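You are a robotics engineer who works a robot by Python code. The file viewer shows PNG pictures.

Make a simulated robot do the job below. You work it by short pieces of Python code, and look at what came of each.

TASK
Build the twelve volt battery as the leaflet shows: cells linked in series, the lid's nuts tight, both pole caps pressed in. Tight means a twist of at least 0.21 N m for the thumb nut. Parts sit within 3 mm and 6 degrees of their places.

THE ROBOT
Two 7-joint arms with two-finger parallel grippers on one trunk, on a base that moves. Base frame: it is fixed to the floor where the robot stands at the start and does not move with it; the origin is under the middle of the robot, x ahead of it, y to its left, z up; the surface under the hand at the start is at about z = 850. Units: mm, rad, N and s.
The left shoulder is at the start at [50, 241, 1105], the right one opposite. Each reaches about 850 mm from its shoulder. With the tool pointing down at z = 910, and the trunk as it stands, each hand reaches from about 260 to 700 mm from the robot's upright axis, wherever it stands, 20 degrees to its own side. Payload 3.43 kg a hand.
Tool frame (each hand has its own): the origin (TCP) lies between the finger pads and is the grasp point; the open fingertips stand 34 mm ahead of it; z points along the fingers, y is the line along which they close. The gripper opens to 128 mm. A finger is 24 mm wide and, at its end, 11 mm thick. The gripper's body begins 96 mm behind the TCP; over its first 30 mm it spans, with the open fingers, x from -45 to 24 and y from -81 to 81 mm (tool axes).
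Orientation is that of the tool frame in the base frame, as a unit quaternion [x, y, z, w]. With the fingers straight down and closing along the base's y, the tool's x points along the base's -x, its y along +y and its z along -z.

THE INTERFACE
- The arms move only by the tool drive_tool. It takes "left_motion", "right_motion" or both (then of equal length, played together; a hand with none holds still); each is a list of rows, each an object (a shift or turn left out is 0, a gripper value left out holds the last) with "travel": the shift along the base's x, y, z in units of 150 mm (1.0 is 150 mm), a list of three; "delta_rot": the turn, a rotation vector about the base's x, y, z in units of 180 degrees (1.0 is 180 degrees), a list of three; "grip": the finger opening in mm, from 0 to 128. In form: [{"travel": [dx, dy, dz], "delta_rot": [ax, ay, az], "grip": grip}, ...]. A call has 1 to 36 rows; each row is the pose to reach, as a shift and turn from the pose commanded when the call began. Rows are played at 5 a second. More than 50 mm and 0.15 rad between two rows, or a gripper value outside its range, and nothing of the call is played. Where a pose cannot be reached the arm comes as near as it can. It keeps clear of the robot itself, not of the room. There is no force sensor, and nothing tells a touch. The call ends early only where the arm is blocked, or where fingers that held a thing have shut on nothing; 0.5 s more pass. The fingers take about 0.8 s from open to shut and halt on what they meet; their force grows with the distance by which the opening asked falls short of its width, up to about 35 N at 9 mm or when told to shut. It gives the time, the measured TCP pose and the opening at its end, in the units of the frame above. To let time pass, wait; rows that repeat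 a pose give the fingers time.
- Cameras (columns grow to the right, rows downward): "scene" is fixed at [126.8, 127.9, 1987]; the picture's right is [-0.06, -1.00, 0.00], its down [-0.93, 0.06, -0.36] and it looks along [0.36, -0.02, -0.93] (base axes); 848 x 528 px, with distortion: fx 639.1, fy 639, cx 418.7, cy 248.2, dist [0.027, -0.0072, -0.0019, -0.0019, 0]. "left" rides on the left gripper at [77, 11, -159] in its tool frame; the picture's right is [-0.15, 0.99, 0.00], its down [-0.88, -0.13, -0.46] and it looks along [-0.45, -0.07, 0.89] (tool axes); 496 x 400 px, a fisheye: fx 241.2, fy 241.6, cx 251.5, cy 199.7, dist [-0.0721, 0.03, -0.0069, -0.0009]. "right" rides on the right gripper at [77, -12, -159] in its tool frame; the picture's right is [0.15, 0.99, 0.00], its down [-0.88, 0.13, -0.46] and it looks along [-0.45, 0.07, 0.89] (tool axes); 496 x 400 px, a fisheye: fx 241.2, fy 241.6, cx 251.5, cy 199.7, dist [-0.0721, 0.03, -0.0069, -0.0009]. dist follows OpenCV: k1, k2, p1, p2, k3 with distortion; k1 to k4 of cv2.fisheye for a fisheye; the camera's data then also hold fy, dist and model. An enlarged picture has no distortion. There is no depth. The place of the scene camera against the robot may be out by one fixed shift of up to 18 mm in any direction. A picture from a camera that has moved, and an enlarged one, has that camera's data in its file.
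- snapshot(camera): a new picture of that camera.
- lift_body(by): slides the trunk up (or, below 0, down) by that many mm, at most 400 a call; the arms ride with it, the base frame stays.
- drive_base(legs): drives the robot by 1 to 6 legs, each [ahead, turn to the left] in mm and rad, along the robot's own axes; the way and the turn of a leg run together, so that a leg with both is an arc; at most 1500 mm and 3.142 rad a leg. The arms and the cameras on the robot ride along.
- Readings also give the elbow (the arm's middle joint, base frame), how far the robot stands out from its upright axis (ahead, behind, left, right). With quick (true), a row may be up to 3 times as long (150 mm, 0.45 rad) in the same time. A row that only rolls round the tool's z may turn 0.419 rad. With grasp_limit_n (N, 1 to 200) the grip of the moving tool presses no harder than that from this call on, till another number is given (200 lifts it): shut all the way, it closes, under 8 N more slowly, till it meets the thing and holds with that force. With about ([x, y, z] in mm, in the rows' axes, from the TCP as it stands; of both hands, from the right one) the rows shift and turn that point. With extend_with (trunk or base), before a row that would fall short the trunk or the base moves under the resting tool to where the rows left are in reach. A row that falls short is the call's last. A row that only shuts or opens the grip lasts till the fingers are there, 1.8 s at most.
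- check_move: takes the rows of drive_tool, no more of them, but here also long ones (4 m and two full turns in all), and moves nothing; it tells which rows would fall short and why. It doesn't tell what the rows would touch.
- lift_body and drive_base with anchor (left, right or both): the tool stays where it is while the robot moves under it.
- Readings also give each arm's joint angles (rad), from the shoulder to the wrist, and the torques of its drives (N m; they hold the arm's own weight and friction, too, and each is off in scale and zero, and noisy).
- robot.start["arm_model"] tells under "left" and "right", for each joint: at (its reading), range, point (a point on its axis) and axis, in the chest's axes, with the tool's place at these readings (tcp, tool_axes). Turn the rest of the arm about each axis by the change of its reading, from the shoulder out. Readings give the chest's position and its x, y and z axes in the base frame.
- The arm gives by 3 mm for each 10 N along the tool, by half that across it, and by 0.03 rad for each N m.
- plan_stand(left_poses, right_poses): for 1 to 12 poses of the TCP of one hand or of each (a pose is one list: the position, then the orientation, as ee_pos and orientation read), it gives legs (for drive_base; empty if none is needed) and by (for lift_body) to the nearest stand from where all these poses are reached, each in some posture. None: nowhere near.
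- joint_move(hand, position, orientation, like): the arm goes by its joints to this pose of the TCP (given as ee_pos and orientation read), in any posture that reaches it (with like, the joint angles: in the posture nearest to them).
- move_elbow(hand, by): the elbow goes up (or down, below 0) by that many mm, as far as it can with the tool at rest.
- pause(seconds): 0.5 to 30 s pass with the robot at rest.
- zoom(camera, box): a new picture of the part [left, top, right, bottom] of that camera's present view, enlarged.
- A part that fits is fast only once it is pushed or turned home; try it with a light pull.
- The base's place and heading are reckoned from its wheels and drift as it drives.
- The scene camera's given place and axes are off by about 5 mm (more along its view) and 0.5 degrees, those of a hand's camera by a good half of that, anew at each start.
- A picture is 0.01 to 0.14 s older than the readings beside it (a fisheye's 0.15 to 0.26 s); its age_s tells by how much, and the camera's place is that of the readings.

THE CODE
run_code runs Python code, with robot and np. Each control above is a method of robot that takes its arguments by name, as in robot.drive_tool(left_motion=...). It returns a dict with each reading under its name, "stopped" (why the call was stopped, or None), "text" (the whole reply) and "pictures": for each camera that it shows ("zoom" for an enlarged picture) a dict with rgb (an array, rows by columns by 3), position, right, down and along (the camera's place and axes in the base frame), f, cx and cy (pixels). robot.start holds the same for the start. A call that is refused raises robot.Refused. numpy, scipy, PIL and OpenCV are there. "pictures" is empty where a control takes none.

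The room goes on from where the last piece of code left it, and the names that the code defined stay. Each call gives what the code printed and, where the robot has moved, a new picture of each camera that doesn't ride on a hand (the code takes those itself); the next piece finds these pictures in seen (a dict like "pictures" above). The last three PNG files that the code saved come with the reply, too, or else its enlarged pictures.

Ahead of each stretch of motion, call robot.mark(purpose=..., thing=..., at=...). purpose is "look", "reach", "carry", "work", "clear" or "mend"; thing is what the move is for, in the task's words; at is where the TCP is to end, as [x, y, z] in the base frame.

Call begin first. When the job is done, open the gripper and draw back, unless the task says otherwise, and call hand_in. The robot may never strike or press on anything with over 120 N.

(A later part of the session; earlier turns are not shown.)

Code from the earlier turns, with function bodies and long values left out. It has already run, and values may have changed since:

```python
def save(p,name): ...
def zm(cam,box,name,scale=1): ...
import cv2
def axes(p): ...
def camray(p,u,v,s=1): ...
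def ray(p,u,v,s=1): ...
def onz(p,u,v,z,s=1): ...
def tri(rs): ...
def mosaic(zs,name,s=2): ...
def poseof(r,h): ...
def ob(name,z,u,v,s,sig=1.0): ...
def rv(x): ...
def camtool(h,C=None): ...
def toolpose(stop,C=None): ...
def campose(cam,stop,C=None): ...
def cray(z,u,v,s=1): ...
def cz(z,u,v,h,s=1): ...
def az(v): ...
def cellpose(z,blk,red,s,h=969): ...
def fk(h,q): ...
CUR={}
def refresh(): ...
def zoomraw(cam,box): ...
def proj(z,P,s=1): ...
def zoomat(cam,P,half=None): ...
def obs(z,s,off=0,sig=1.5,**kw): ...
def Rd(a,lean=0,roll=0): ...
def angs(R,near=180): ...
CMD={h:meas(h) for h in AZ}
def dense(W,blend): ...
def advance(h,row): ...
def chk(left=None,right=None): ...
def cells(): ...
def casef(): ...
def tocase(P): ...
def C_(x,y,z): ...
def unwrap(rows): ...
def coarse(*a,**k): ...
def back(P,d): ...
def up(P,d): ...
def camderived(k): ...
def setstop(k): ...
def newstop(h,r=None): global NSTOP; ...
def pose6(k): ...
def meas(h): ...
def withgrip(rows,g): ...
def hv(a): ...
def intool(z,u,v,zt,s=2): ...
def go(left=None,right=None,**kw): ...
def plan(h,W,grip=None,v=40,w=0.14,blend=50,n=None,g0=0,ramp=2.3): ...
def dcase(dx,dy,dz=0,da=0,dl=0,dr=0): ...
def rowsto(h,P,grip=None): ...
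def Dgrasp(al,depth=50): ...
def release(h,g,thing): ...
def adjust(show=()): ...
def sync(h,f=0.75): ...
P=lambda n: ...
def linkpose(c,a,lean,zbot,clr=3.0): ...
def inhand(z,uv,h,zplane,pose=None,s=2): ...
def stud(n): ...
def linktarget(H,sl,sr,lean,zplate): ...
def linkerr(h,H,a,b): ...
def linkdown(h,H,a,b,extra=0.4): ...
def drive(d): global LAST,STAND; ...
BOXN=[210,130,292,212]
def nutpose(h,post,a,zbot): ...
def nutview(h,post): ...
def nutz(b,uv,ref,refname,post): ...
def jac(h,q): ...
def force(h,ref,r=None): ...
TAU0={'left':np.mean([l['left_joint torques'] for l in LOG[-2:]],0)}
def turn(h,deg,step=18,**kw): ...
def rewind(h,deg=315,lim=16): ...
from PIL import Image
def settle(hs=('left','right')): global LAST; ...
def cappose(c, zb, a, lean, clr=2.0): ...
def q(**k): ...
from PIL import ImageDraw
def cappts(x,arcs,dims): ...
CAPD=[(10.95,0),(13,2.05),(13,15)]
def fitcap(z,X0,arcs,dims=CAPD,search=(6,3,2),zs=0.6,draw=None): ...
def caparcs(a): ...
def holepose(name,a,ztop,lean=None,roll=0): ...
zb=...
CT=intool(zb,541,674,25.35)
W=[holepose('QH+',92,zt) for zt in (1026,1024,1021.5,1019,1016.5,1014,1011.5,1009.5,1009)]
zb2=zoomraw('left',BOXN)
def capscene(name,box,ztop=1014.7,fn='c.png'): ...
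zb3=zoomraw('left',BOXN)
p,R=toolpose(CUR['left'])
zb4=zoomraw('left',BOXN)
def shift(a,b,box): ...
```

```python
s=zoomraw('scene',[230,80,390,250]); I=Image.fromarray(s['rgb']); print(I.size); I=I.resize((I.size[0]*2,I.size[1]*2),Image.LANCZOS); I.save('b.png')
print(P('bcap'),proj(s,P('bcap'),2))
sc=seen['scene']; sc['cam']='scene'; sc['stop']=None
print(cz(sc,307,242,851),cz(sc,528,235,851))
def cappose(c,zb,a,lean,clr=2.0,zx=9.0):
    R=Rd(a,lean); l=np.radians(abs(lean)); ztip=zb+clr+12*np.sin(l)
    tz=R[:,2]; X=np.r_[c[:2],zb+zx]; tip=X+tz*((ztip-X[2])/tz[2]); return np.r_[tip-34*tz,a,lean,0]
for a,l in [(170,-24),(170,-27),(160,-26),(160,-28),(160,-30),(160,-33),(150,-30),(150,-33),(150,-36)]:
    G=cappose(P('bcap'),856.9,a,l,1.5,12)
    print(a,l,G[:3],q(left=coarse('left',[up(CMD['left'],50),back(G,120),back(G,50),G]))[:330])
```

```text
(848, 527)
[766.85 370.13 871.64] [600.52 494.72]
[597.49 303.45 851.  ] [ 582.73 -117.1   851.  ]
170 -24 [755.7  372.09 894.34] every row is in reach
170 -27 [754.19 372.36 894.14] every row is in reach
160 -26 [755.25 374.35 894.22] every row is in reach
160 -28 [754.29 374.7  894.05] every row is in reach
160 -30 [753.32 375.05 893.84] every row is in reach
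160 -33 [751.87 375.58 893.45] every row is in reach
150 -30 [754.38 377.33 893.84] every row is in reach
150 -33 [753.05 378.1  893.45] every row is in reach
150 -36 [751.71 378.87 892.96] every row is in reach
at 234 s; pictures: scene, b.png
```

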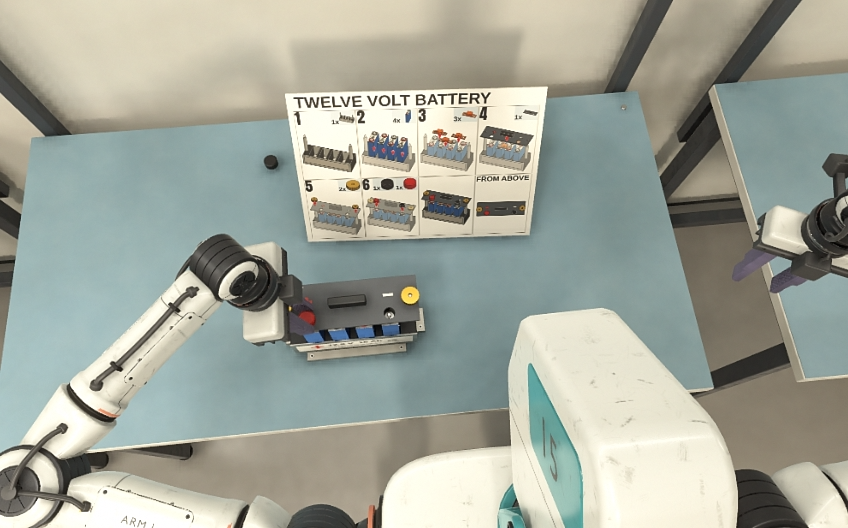

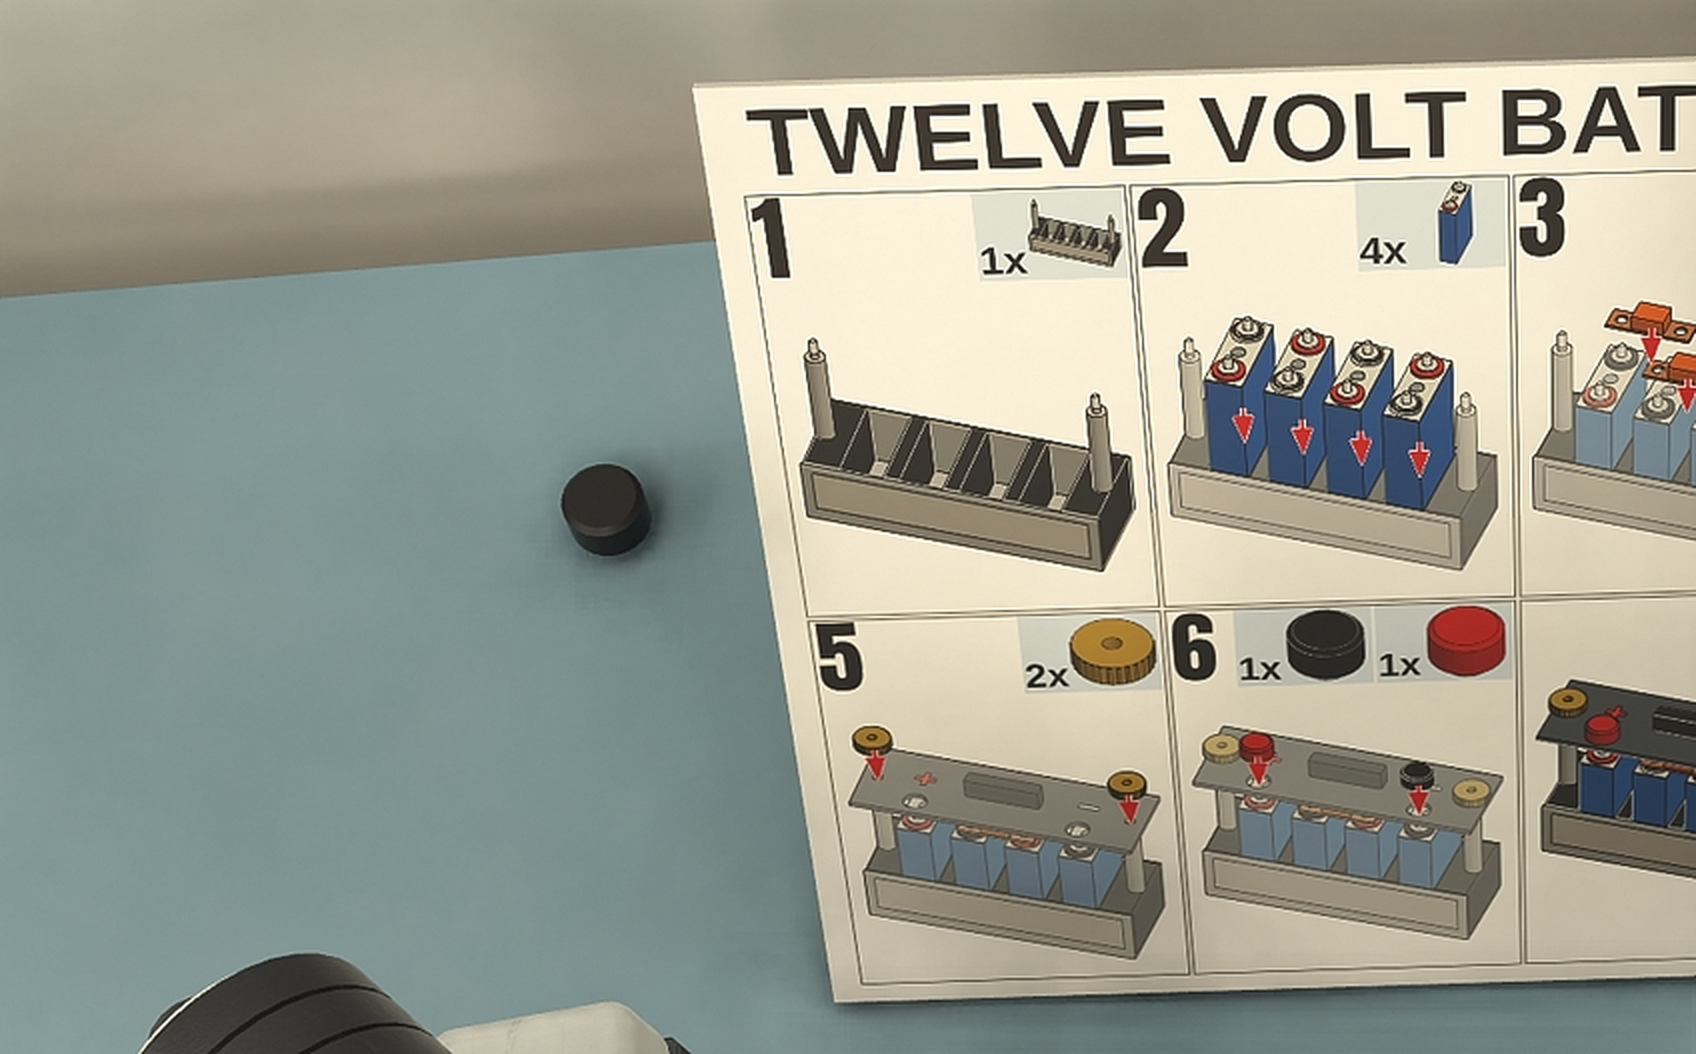

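```python
BL=cz(s,834,1002,852,2); BR=cz(sc,528,235,852); e=(BR-BL)/np.linalg.norm(BR-BL)
o,d=cray(s,693,86,2); TL=o+d*((BL-o)@e)/(d@e); print(BL,BR,TL)
EDGE=np.array([BL+(TL-BL)*t+e*k for t in np.linspace(0,1.05,80) for k in (0,15,30,60,100,150,200,300)])
BOX=[((-25,25),(-70,70),(-165,-94)),((-66,-20),(-22,22),(-200,-94)),((-13,13),(-42,42),(-96,34)),((-48,48),(-48,48),(-290,-160)),((20,112),(-15,37),(-215,-145))]
def clear(Pz):
    Q=(EDGE-Pz[:3])@Rd(*Pz[3:]); out=[]
    for b in BOX:
        b=np.array(b); out.append(np.linalg.norm(np.maximum(0,np.maximum(b[:,0]-Q,Q-b[:,1])),axis=1).min())
    return np.round(out,0)
for a,l in [(160,-18),(160,-22),(150,-22),(150,-25),(150,-28),(140,-26),(140,-30),(145,-28)]:
    G=cappose(P('bcap'),856.9,a,l,1.5,12); wr=back(G,236)[:3]-[79.5,241,1212]
    print(a,l,round(np.linalg.norm(wr)),clear(G),clear(up(G,30)),q(left=coarse('left',[up(CMD['left'],50),back(G,120),back(G,50),G]))[:150])
```

```text
[597.57 301.49 852.  ] [ 582.33 -116.88  852.  ] [ 749.17  295.97 1111.63]
160 -18 638 [18. 56. 57. 35. 83.] [16. 54. 50. 33. 86.] left hand would fall short: row 3, 4 (row 3: the arm is stretched; short by 16.0 mm and 0.0 rad; no clear posture reaches the last pose from here; it 
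160 -22 624 [20. 59. 57. 37. 87.] [18. 57. 50. 38. 91.] left hand would fall short: row 4 (row 4: the arm is stretched; short by 22.0 mm and 0.0 rad; no clear posture reaches the last pose from here; it doe
150 -22 635 [ 29.  62.  63.  44. 101.] [ 26.  59.  56.  47. 104.] left hand would fall short: row 3, 4 (row 3: the arm is stretched; short by 9.0 mm and 0.0 rad; no clear posture reaches the last pose from here; it d
150 -25 628 [ 32.  65.  63.  50. 105.] [ 28.  62.  58.  54. 109.] left hand would fall short: row 4 (row 4: the arm is stretched; short by 32.0 mm and 0.0 rad; no clear posture reaches the last pose from here; it doe
150 -28 620 [ 34.  68.  64.  56. 110.] [ 30.  64.  60.  62. 113.] left hand would fall short: row 4 (row 4: joint 4 at its end (1 is at the shoulder); short by 13.0 mm and 0.0 rad; the last pose is in reach with the 
140 -26 641 [ 42.  70.  72.  62. 121.] [ 39.  65.  67.  67. 123.] left hand would fall short: row 3, 4 (row 3: the arm is stretched; short by 35.0 mm and 0.0 rad; no clear posture reaches the last pose from here; it 
140 -30 634 [ 45.  74.  75.  72. 128.] [ 44.  69.  70.  78. 130.] left hand would fall short: row 3, 4 (row 3: the arm is stretched; short by 6.0 mm and 0.0 rad; no clear posture reaches the last pose from here; it d
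145 -28 629 [ 39.  70.  69.  62. 117.] [ 35.  66.  64.  67. 120.] left hand would fall short: row 4 (row 4: the arm is stretched; short by 35.0 mm and 0.0 rad; no clear posture reaches the last pose from here; it doe
at 234 s; pictures: scene
```

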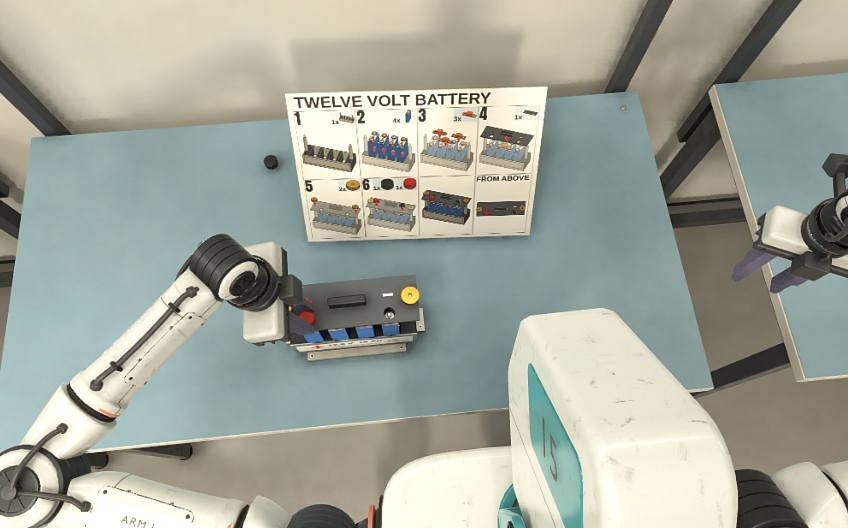

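```python
G=cappose(P('bcap'),856.9,158,-32,1.5,14); HG=back(G,55)
print(G,np.linalg.norm(back(G,236)[:3]-[79.5,241,1212]),clear(G))
W=[up(CMD['left'],52),np.r_[560,385,1065,128,-24,0],back(G,125),HG]
D=dense([CMD['left']]+W,40); print(np.min([clear(x) for x in D[::max(1,len(D)//60)]],axis=0))
rows=plan('left',W,grip=44,v=38,blend=40,ramp=3); t=q(left=rows); print(len(rows),t)
if t.startswith('every'):
    release('left',44,'red pole cap')
    robot.mark(purpose='reach',thing='black pole cap',at=G[:3].tolist())
    r=go(left=rows)
    z=zoomat('left',P('bcap'),45); z2=zoomraw('left',[130,20,430,320]); mosaic([z,z2],'a.png',2)
    print(proj(z,P('bcap'),2))
    s=zoomraw('scene',[272,270,424,364]); Image.fromarray(s['rgb']).save('b.png')
```

```text
[753.71 375.44 893.59 158.   -32.     0.  ] 598.7463161407078 [ 27.  66.  58.  53. 101.]
[ 43.  67.  48.  90. 130.]
14 every row is in reach
["left joints allow a turn about the tool's z of: [2.269, -3.665]"]
left t 234.5 meas [ 402.62  286.87 1041.85   92.18  -11.5     0.1 ] cmd [ 403.37  288.5  1041.41   92.    -11.78    0.  ] w 44.4 
   q [1.876, 1.299, -1.7, 2.094, 1.861, -1.525, -0.731] tau [8.16, -3.47, 7.03, -1.91, 0.37, 0.0, -0.1] chest z 1212.1
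["left joints allow a turn about the tool's z of: [2.618, -3.491]"]
left t 237.7 meas [727.45 385.75 941.39 157.93 -31.9   -0.15] cmd [726.68 386.36 940.24 158.   -32.    -0.  ] w 44.4 
   q [1.525, 0.771, -1.752, 0.881, 1.88, -0.857, -0.374] tau [14.62, 0.63, 6.11, -1.12, 0.27, 0.43, -0.01] chest z 1210.5
[491.46 518.99]
at 238 s; pictures: scene, a.png, b.png
```

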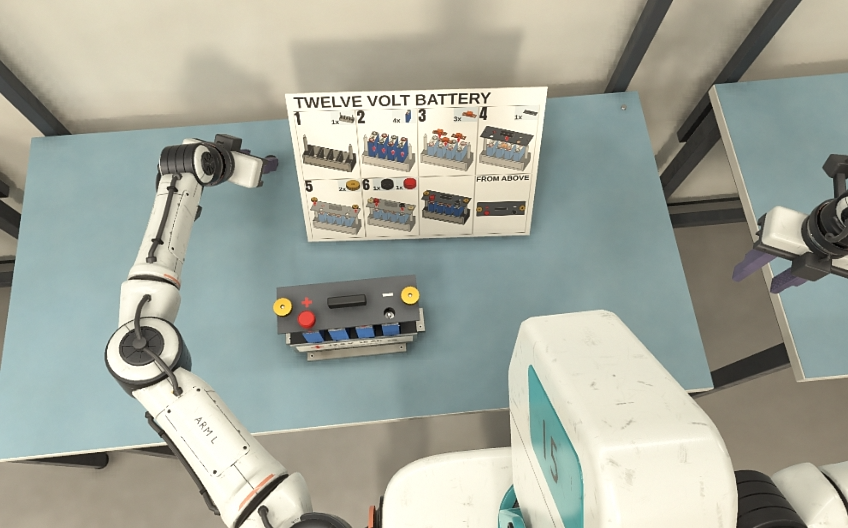

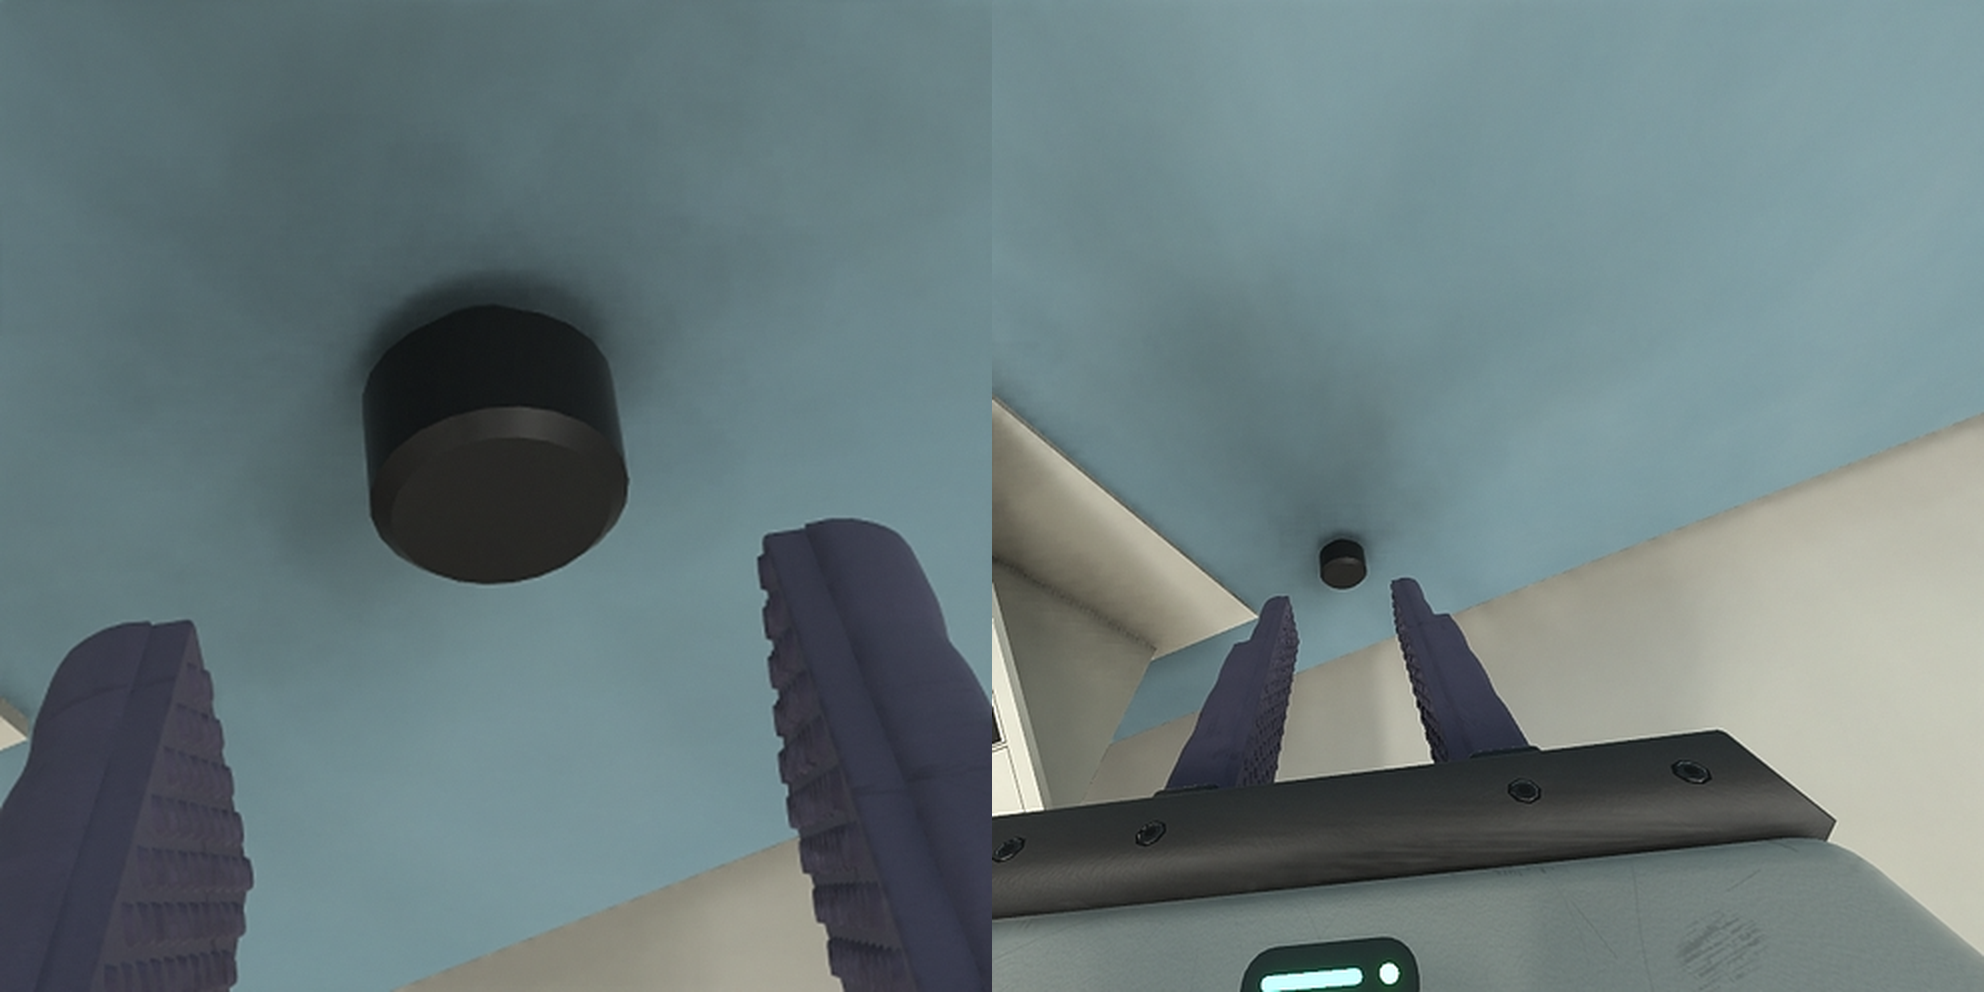

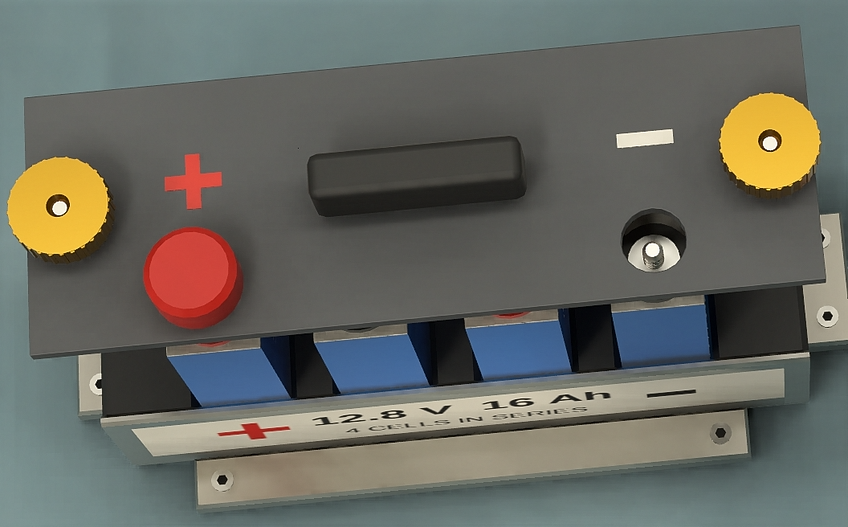

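```python
c=cz(z,501,510,871.7,2); print(c,P('bcap'))
d=c-P('bcap'); ex=hv(158); BC=(P('bcap')+d-0.5*(d@ex)*ex)[:2]; print(BC)
sync('left',0.8)
G=cappose(BC,856.8,158,-32,1.4,14); print(G)
rows=plan('left',[back(G,22),G],grip=40,v=16,blend=10,ramp=2.5); t=q(left=rows); print(t)
if t.startswith('every'):
    robot.mark(purpose='reach',thing='black pole cap',at=G[:3].tolist())
    r=go(left=rows+[dict(rows[-1]),dict(rows[-1],grip=0.0)])
    zg=zoomraw('left',BOXN); 
    def bright(z,g=0.6):
        y=dict(z); y['rgb']=np.clip((z['rgb']/255.)**g*255,0,255).astype('uint8'); return y
    mosaic([bright(zg)],'a.png',2)
```

```text
[766.16 371.58 871.7 ] [766.85 370.13 871.64]
[766.71 371.36]
sync left [ 0.77 -0.61  1.15 -0.07  0.1  -0.15]
[753.62 376.65 893.39 158.   -32.     0.  ]
every row is in reach
["left joints allow a turn about the tool's z of: [2.443, -3.665]"]
left t 240.0 meas [751.73 377.34 892.58 157.9  -31.94  -0.14] cmd [753.62 376.65 893.39 158.   -32.    -0.  ] w 24.0 
   q [1.393, 0.592, -1.667, 0.569, 1.943, -0.843, -0.548] tau [16.12, 1.09, 4.91, -1.36, 0.45, 0.45, -0.06] chest z 1210.5
at 240 s; pictures: scene, a.png
```

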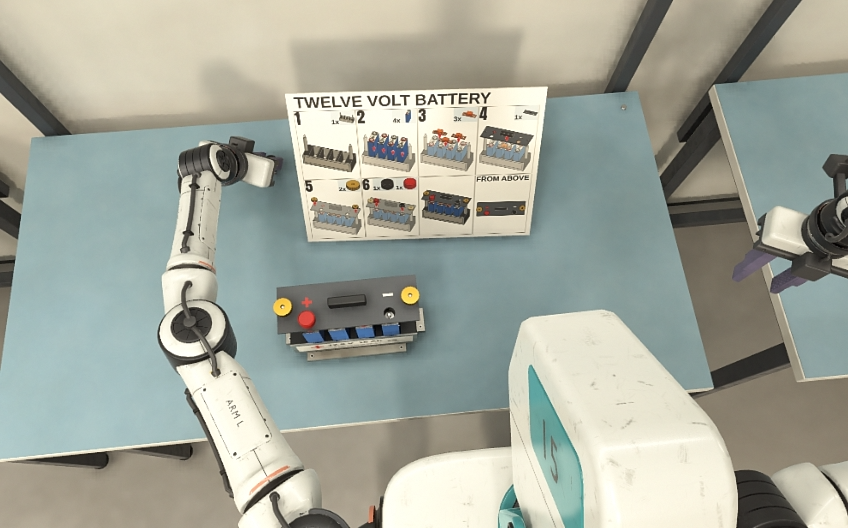

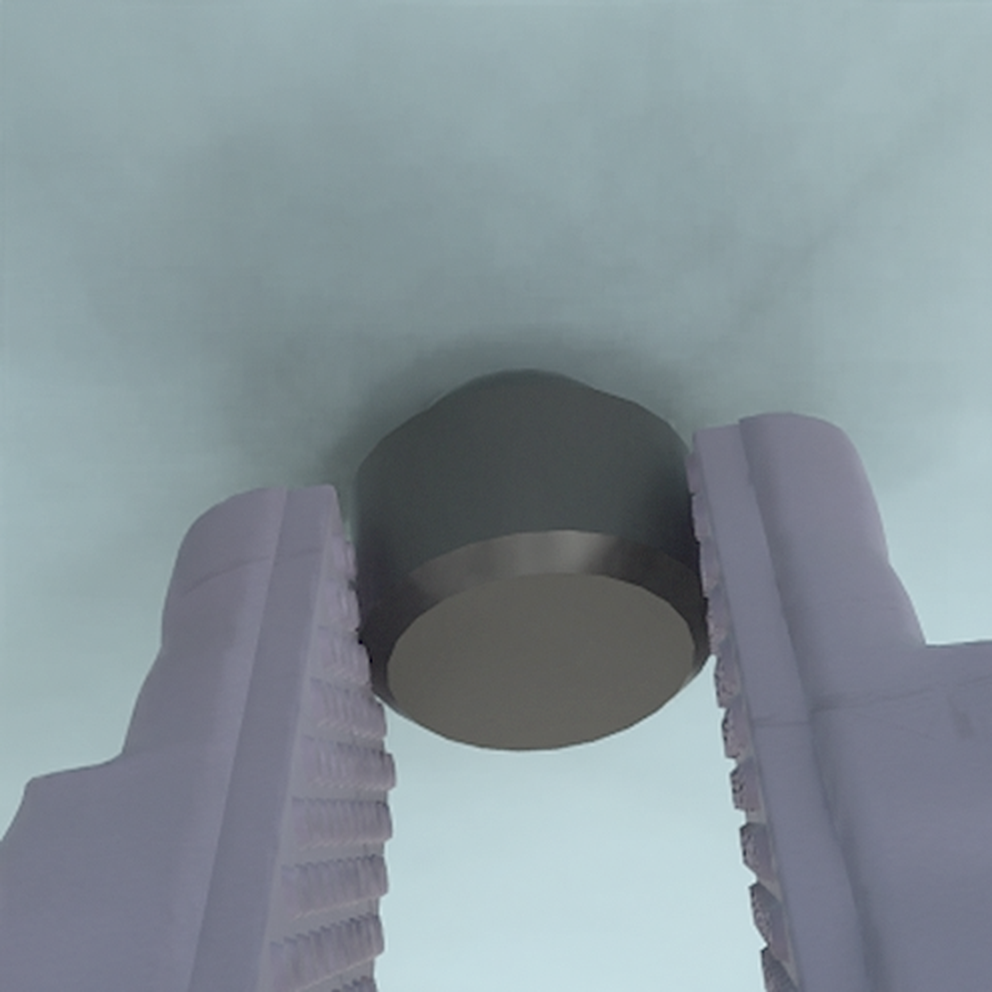

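```python
CTr=CT.copy()
CT=inhand(zg,(540.5,661),'left',871.6); print(CT,CTr)
def caparcs(a): return [(0,a+np.arange(-100,101,8)),(1,a+np.arange(-60,61,8)),(2,a+np.r_[np.arange(-66,-37,5),np.arange(38,67,5)]),(0,a+np.arange(150,211,8))]
x1=fitcap(bright(zg),cz(zg,540.5,661,871.6,2),caparcs(153),search=(4,3,2),zs=1.0,draw='b.png')
LEANC=meas('left')[4]
AH=100
HH=holepose('QH-',AH,1027.5); print(HH)
W=[up(back(CMD['left'],20),14),up(back(CMD['left'],120),14),np.r_[530,330,1085,130,LEANC,0],up(HH,45),HH]
D=dense([CMD['left']]+W,40); print(np.min([clear(x) for x in D[::max(1,len(D)//100)]],axis=0))
rows=plan('left',W,v=36,blend=40,ramp=4.5); t=q(left=rows); print(len(rows),t)
```

```text
[-0.97  0.12 25.33] [-1.97  0.01 25.35]
cap [766.44 371.45 870.87] tilt deg [ 0.15 -0.04] rms px 0.45459786873437363
[ 404.74  166.59 1048.48  100.    -31.94    0.  ]
[ 28.  66.  40.  54. 102.]
19 every row is in reach
at 240 s; pictures: scene, b.png
```

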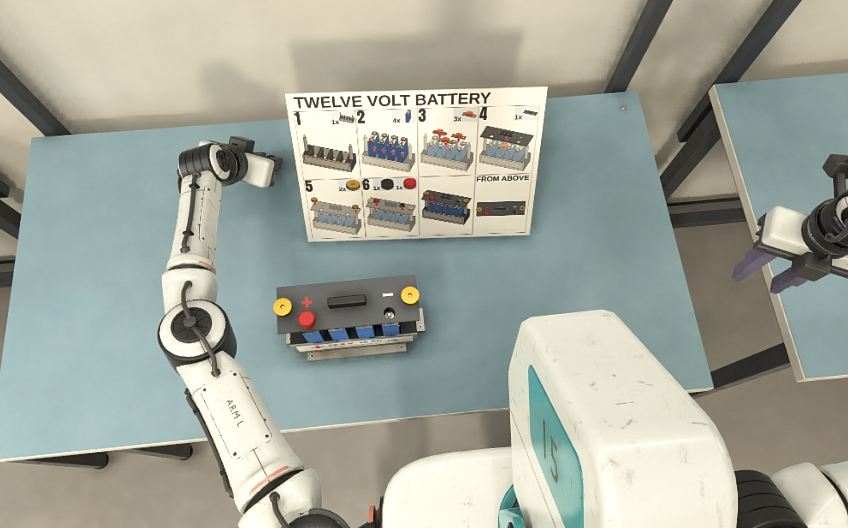

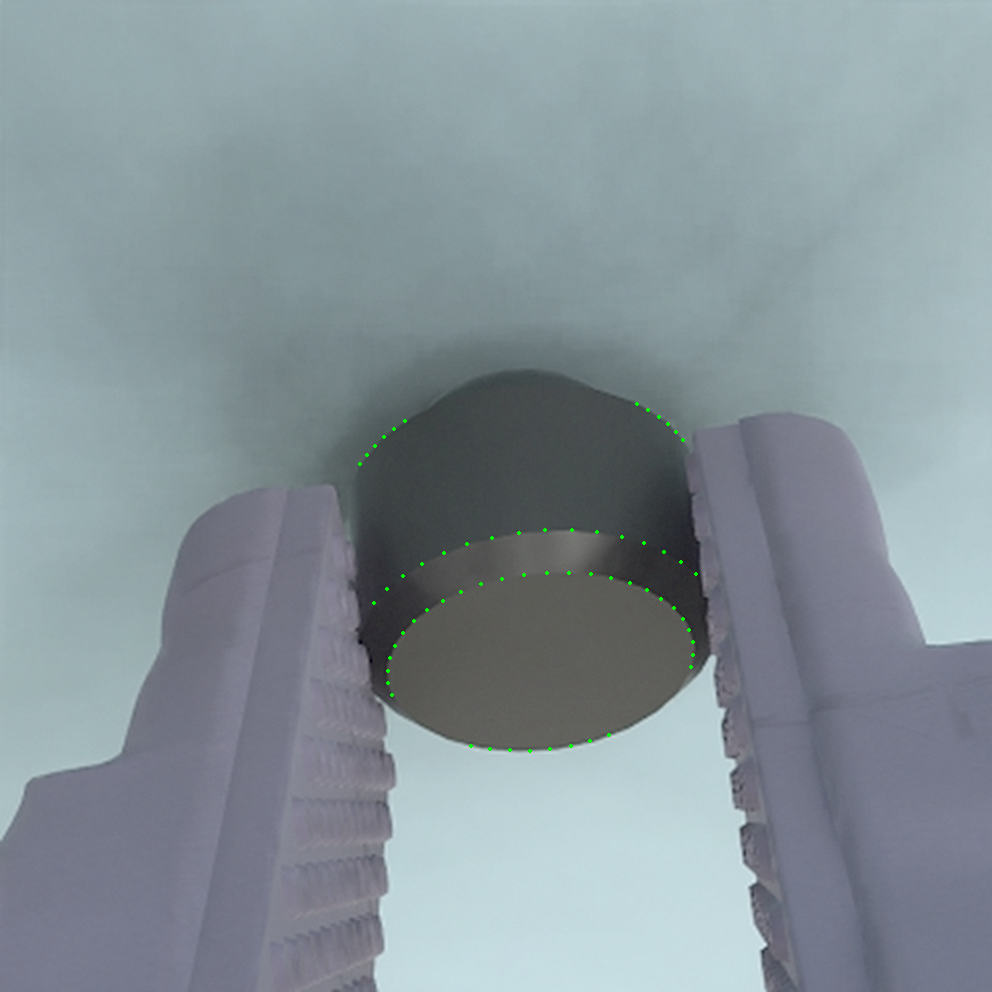

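```python
CT=intool(zg,540.5,661,26.3); print(CT)
HH=holepose('QH-',AH,1027.5)
W=[up(back(CMD['left'],20),14),up(back(CMD['left'],120),14),np.r_[530,330,1085,130,LEANC,0],up(HH,45),HH]
rows=plan('left',W,v=36,blend=40,ramp=4.5)
robot.mark(purpose='carry',thing='black pole cap',at=holepose('QH-',AH,1014.8)[:3].tolist())
r=go(left=rows); tq0=np.array(r['left_joint torques']); r=settle(('left',)); TAU0['left']=(tq0+np.array(r['left_joint torques']))/2
z=zoomraw('left',[170,60,332,222]); zb=zoomraw('left',BOXN); mosaic([bright(z,.75),bright(zb,.7)],'a.png',2)
for n in ['QB-','QF-','Qm','QH-','tip-','c4f','scr-','Qp','scr+','tip+']:
    print(n,proj(z,P(n),2),proj(zb,P(n),2)+[992,0])
```

```text
[-1.38  0.07 26.3 ]
["left joints allow a turn about the tool's z of: [2.443, -3.491]"]
left t 244.4 meas [ 403.14  167.25 1047.89  100.25  -31.78    0.12] cmd [ 404.64  167.45 1049.09  100.    -31.94   -0.  ] w 24.0 
   q [1.819, 1.239, -1.709, 2.218, 1.937, -1.098, -0.473] tau [8.48, -2.16, 7.06, -1.39, 0.46, 0.4, -0.05] chest z 1210.9
left [ 403.42  167.36 1048.18  100.26  -31.77    0.11] [ 404.64  167.45 1049.09  100.    -31.94   -0.  ] [8.23, -2.33, 7.05, -1.5, 0.44, 0.47, -0.07] 24.0
QB- [783.44 795.91] [2153.38  685.35]
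QF- [428.59 815.48] [1329.95  730.74]
Qm [677.8  654.69] [1908.25  357.63]
QH- [509.47 661.08] [1517.64  372.46]
tip- [617.83 823.18] [1769.09  748.62]
c4f [506.47 612.04] [1510.68  258.68]
scr- [355.45 269.37] [1160.22 -536.49]
Qp [ 892.51 -347.17] [ 2406.48 -1967.19]
scr+ [ 261.86 -838.89] [  943.05 -3108.24]
tip+ [ 1000.13 -1161.24] [ 2656.21 -3856.24]
at 245 s; pictures: scene, a.png
```

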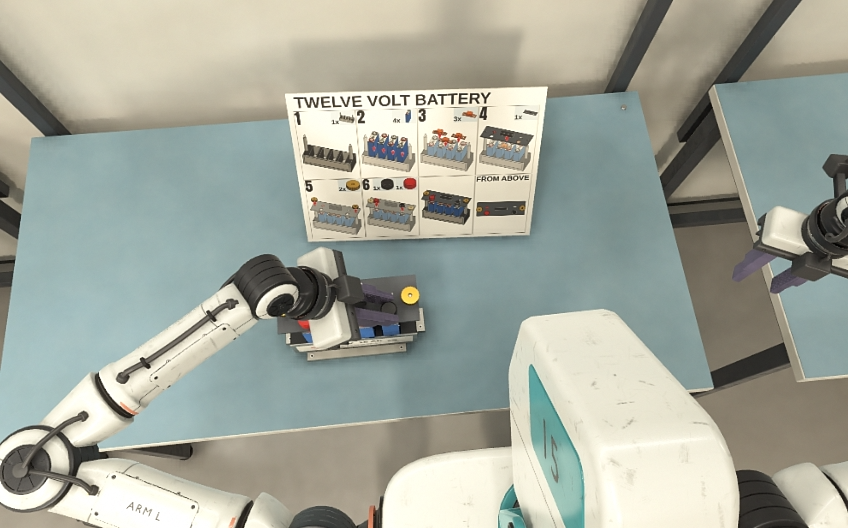

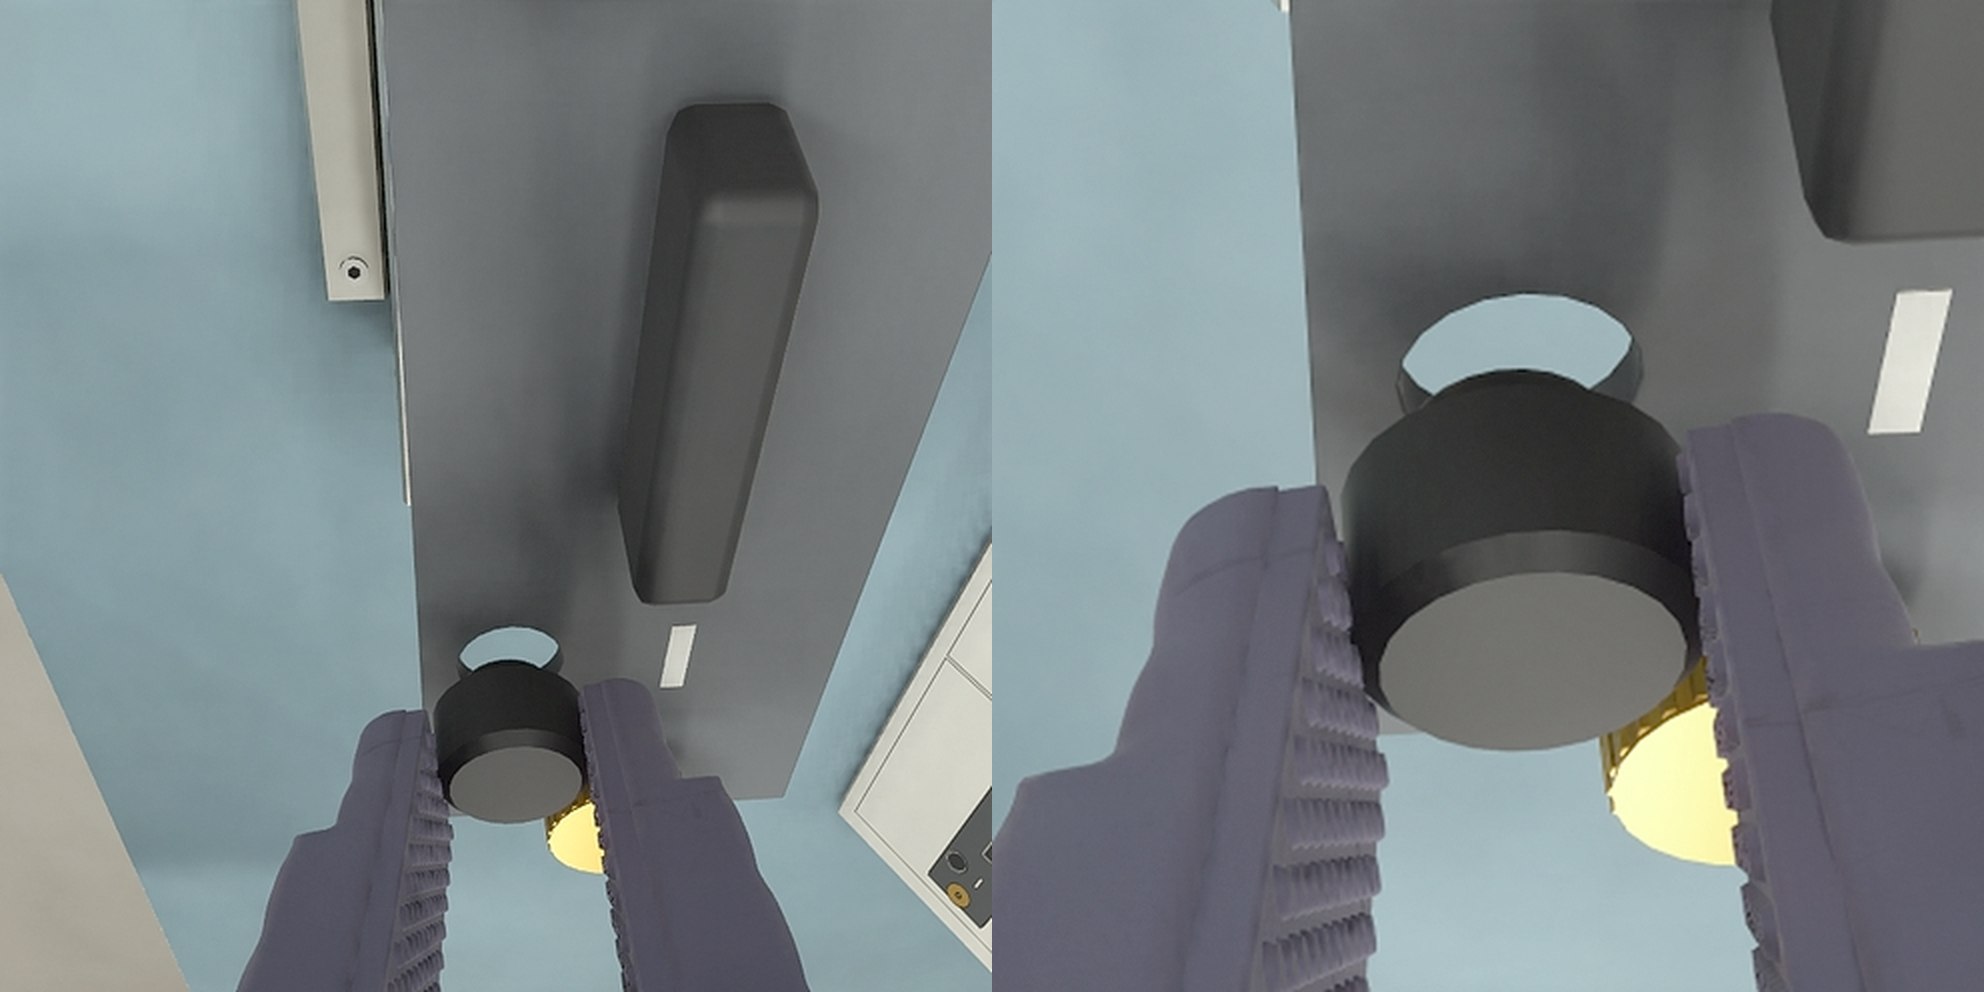

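```python
obs(z,2,0,1.5,scr_m=(354,272),QB_m=(783,797))
obs(zb,2,992,2.0,Qm=(1909,363),QH_m=(1521,377))
adjust(['Qm','QH-'])
CT=intool(zb,540.5,661,26.3)
print(meas('left'),CMD['left'])
p,R=toolpose(CUR['left']); ct=p+R@CT; print('cap top',ct,'hole',P('QH-'))
I=Image.fromarray(bright(zb,.7)['rgb']).resize((1984,1984),Image.LANCZOS); D=ImageDraw.Draw(I)
for t in range(0,360,8):
    u,v=proj(zb,P('QH-')+9.45*hv(t),4); D.ellipse([u-2,v-2,u+2,v+2],fill=(0,255,0))
I.crop((650,500,1450,1000)).save('b.png')
s=zoomraw('scene',[362,286,426,326])
I=Image.fromarray(bright(s,.7)['rgb']).resize((1696,1056),Image.LANCZOS); D=ImageDraw.Draw(I)
for r_,h_ in CAPD:
    for t in range(0,360,10):
        u,v=proj(s,ct+r_*hv(t)-[0,0,h_],2); D.ellipse([u-2,v-2,u+2,v+2],fill=(0,255,0))
for n in ['tip-','QF-','Qm']:
    u,v=proj(s,P(n),2); D.ellipse([u-3,v-3,u+3,v+3],fill=(255,0,0)); print(n,u,v)
I.save('c.png')
```

```text
cost 150.01442693326806 1125 560
camscene [13.52  3.21 -5.34 -2.45  8.31  4.42] +- [0.83 0.85 0.83 0.78 0.72 0.53]
camleft [-0.62 -2.11  2.44  2.36 -0.69  7.71] +- [0.29 0.27 0.54 0.97 0.82 0.73]
camright [-0.61  0.55  3.39 -1.62  0.07  0.23] +- [0.28 0.26 0.54 0.89 0.83 0.77]
stopleft191 [-0.1   0.22 -0.12  0.18 -0.73  0.11] +- [0.38 0.54 0.5  1.39 1.4  1.45]
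PQH- [407.42 152.62 999.68] +- [0.26 0.28 0.58]
PQm [ 437.37  153.44 1000.16] +- [0.25 0.26 0.6 ]
big cF+ scene None [ 0.06 -3.15]
big cF+ left left3 [-0.96 -2.62]
big tip- right right28 [-2.92  0.4 ]
big sh- right right28 [-2.92  1.24]
[ 403.29  167.64 1048.    100.24  -31.77    0.05] [ 404.64  167.45 1049.09  100.    -31.94   -0.  ]
cap top [ 405.99  152.85 1026.38] hole [407.42 152.62 999.68]
tip- 1271.5077144081097 259.33841313018036
QF- 1529.0419708944983 892.687909671749
Qm 680.5134580770758 233.80036289606312
at 245 s; pictures: b.png, c.png
```

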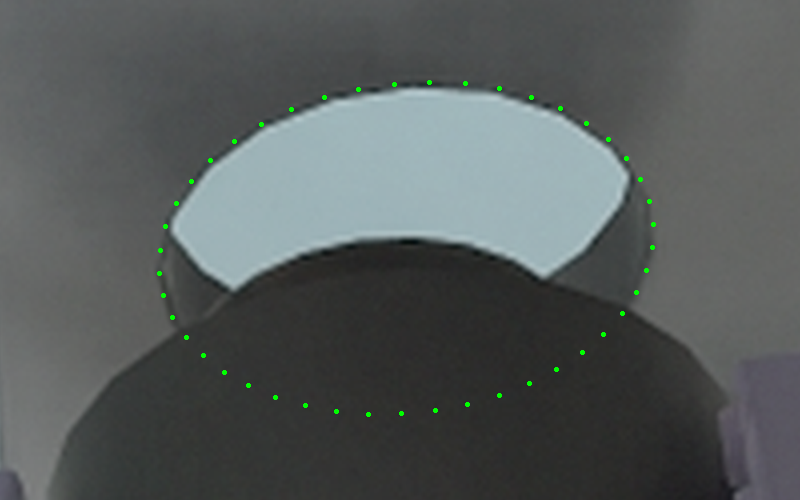

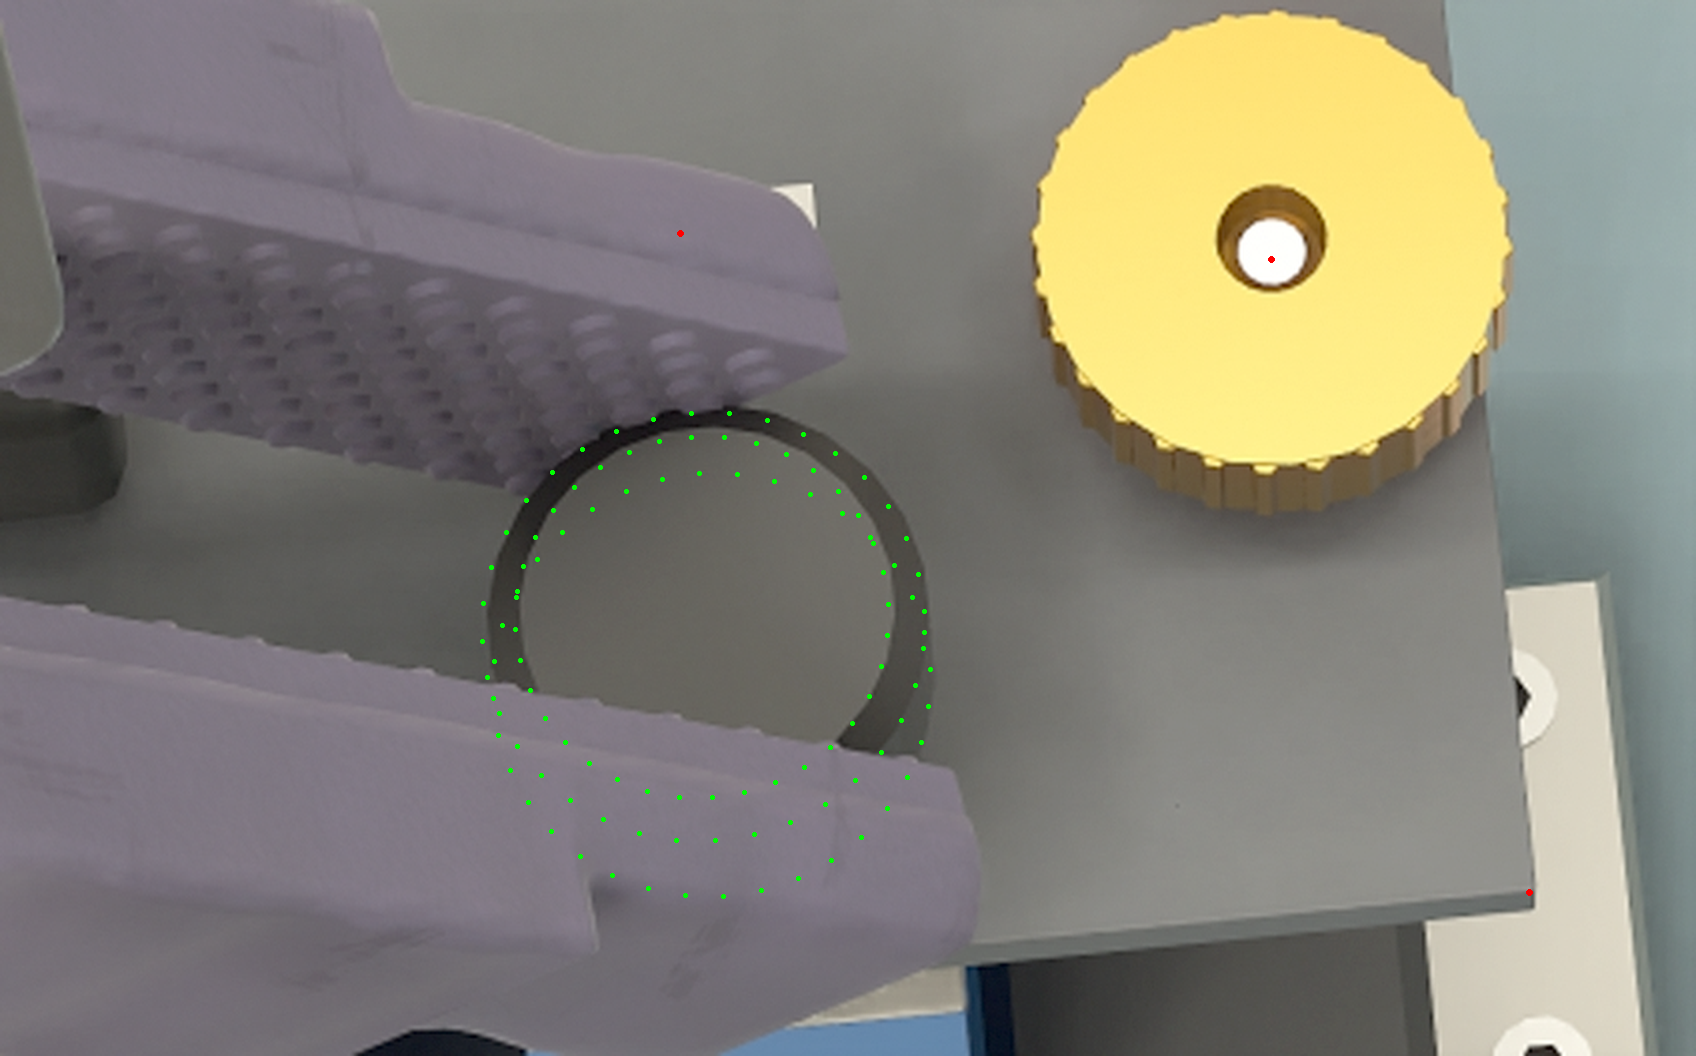

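```python
sync('left',0.85)
def presspose(zt):
    X=holepose('QH-',AH,zt); X[:3]-=0.24*max(0,1014.8-zt)*hv(AH); return X
W=[presspose(zt) for zt in (1025.5,1024,1022,1019.5,1017,1014.5,1012,1009.5,1007.3,1006.3)]
robot.mark(purpose='work',thing='black pole cap',at=holepose('QH-',AH,1014.7)[:3].tolist())
r=go(left=rowsto('left',W)); print(force('left',TAU0['left']))
p,R=toolpose(CUR['left']); print('cap top',p+R@CT)
zb2=zoomraw('left',BOXN); mosaic([bright(zb,.7),bright(zb2,.7)],'a.png',2)
s=capscene('QH-',[362,286,426,326])
print(proj(zb2,P('tip-'),2)+[992,0],proj(zb2,P('Qm'),2)+[992,0])
```

```text
sync left [-1.35  0.19 -1.08  0.24  0.17  0.05]
["left joints allow a turn about the tool's z of: [2.443, -3.491]"]
left t 246.9 meas [ 404.57  168.4  1036.39   99.86  -32.45   -0.09] cmd [ 405.1   165.47 1027.88  100.    -31.94   -0.  ] w 24.0 
   q [1.782, 1.243, -1.717, 2.213, 1.916, -1.066, -0.499] tau [2.57, -4.83, 2.47, 0.29, -0.05, 0.4, -0.06] chest z 1212.2
(array([-3.47, 10.04, 18.62]), np.float64(6.938893903907228e-18))
cap top [ 407.28  153.35 1014.95]
[1773.6  864.9] [1914.66  479.85]
at 247 s; pictures: scene, a.png, c.png
```

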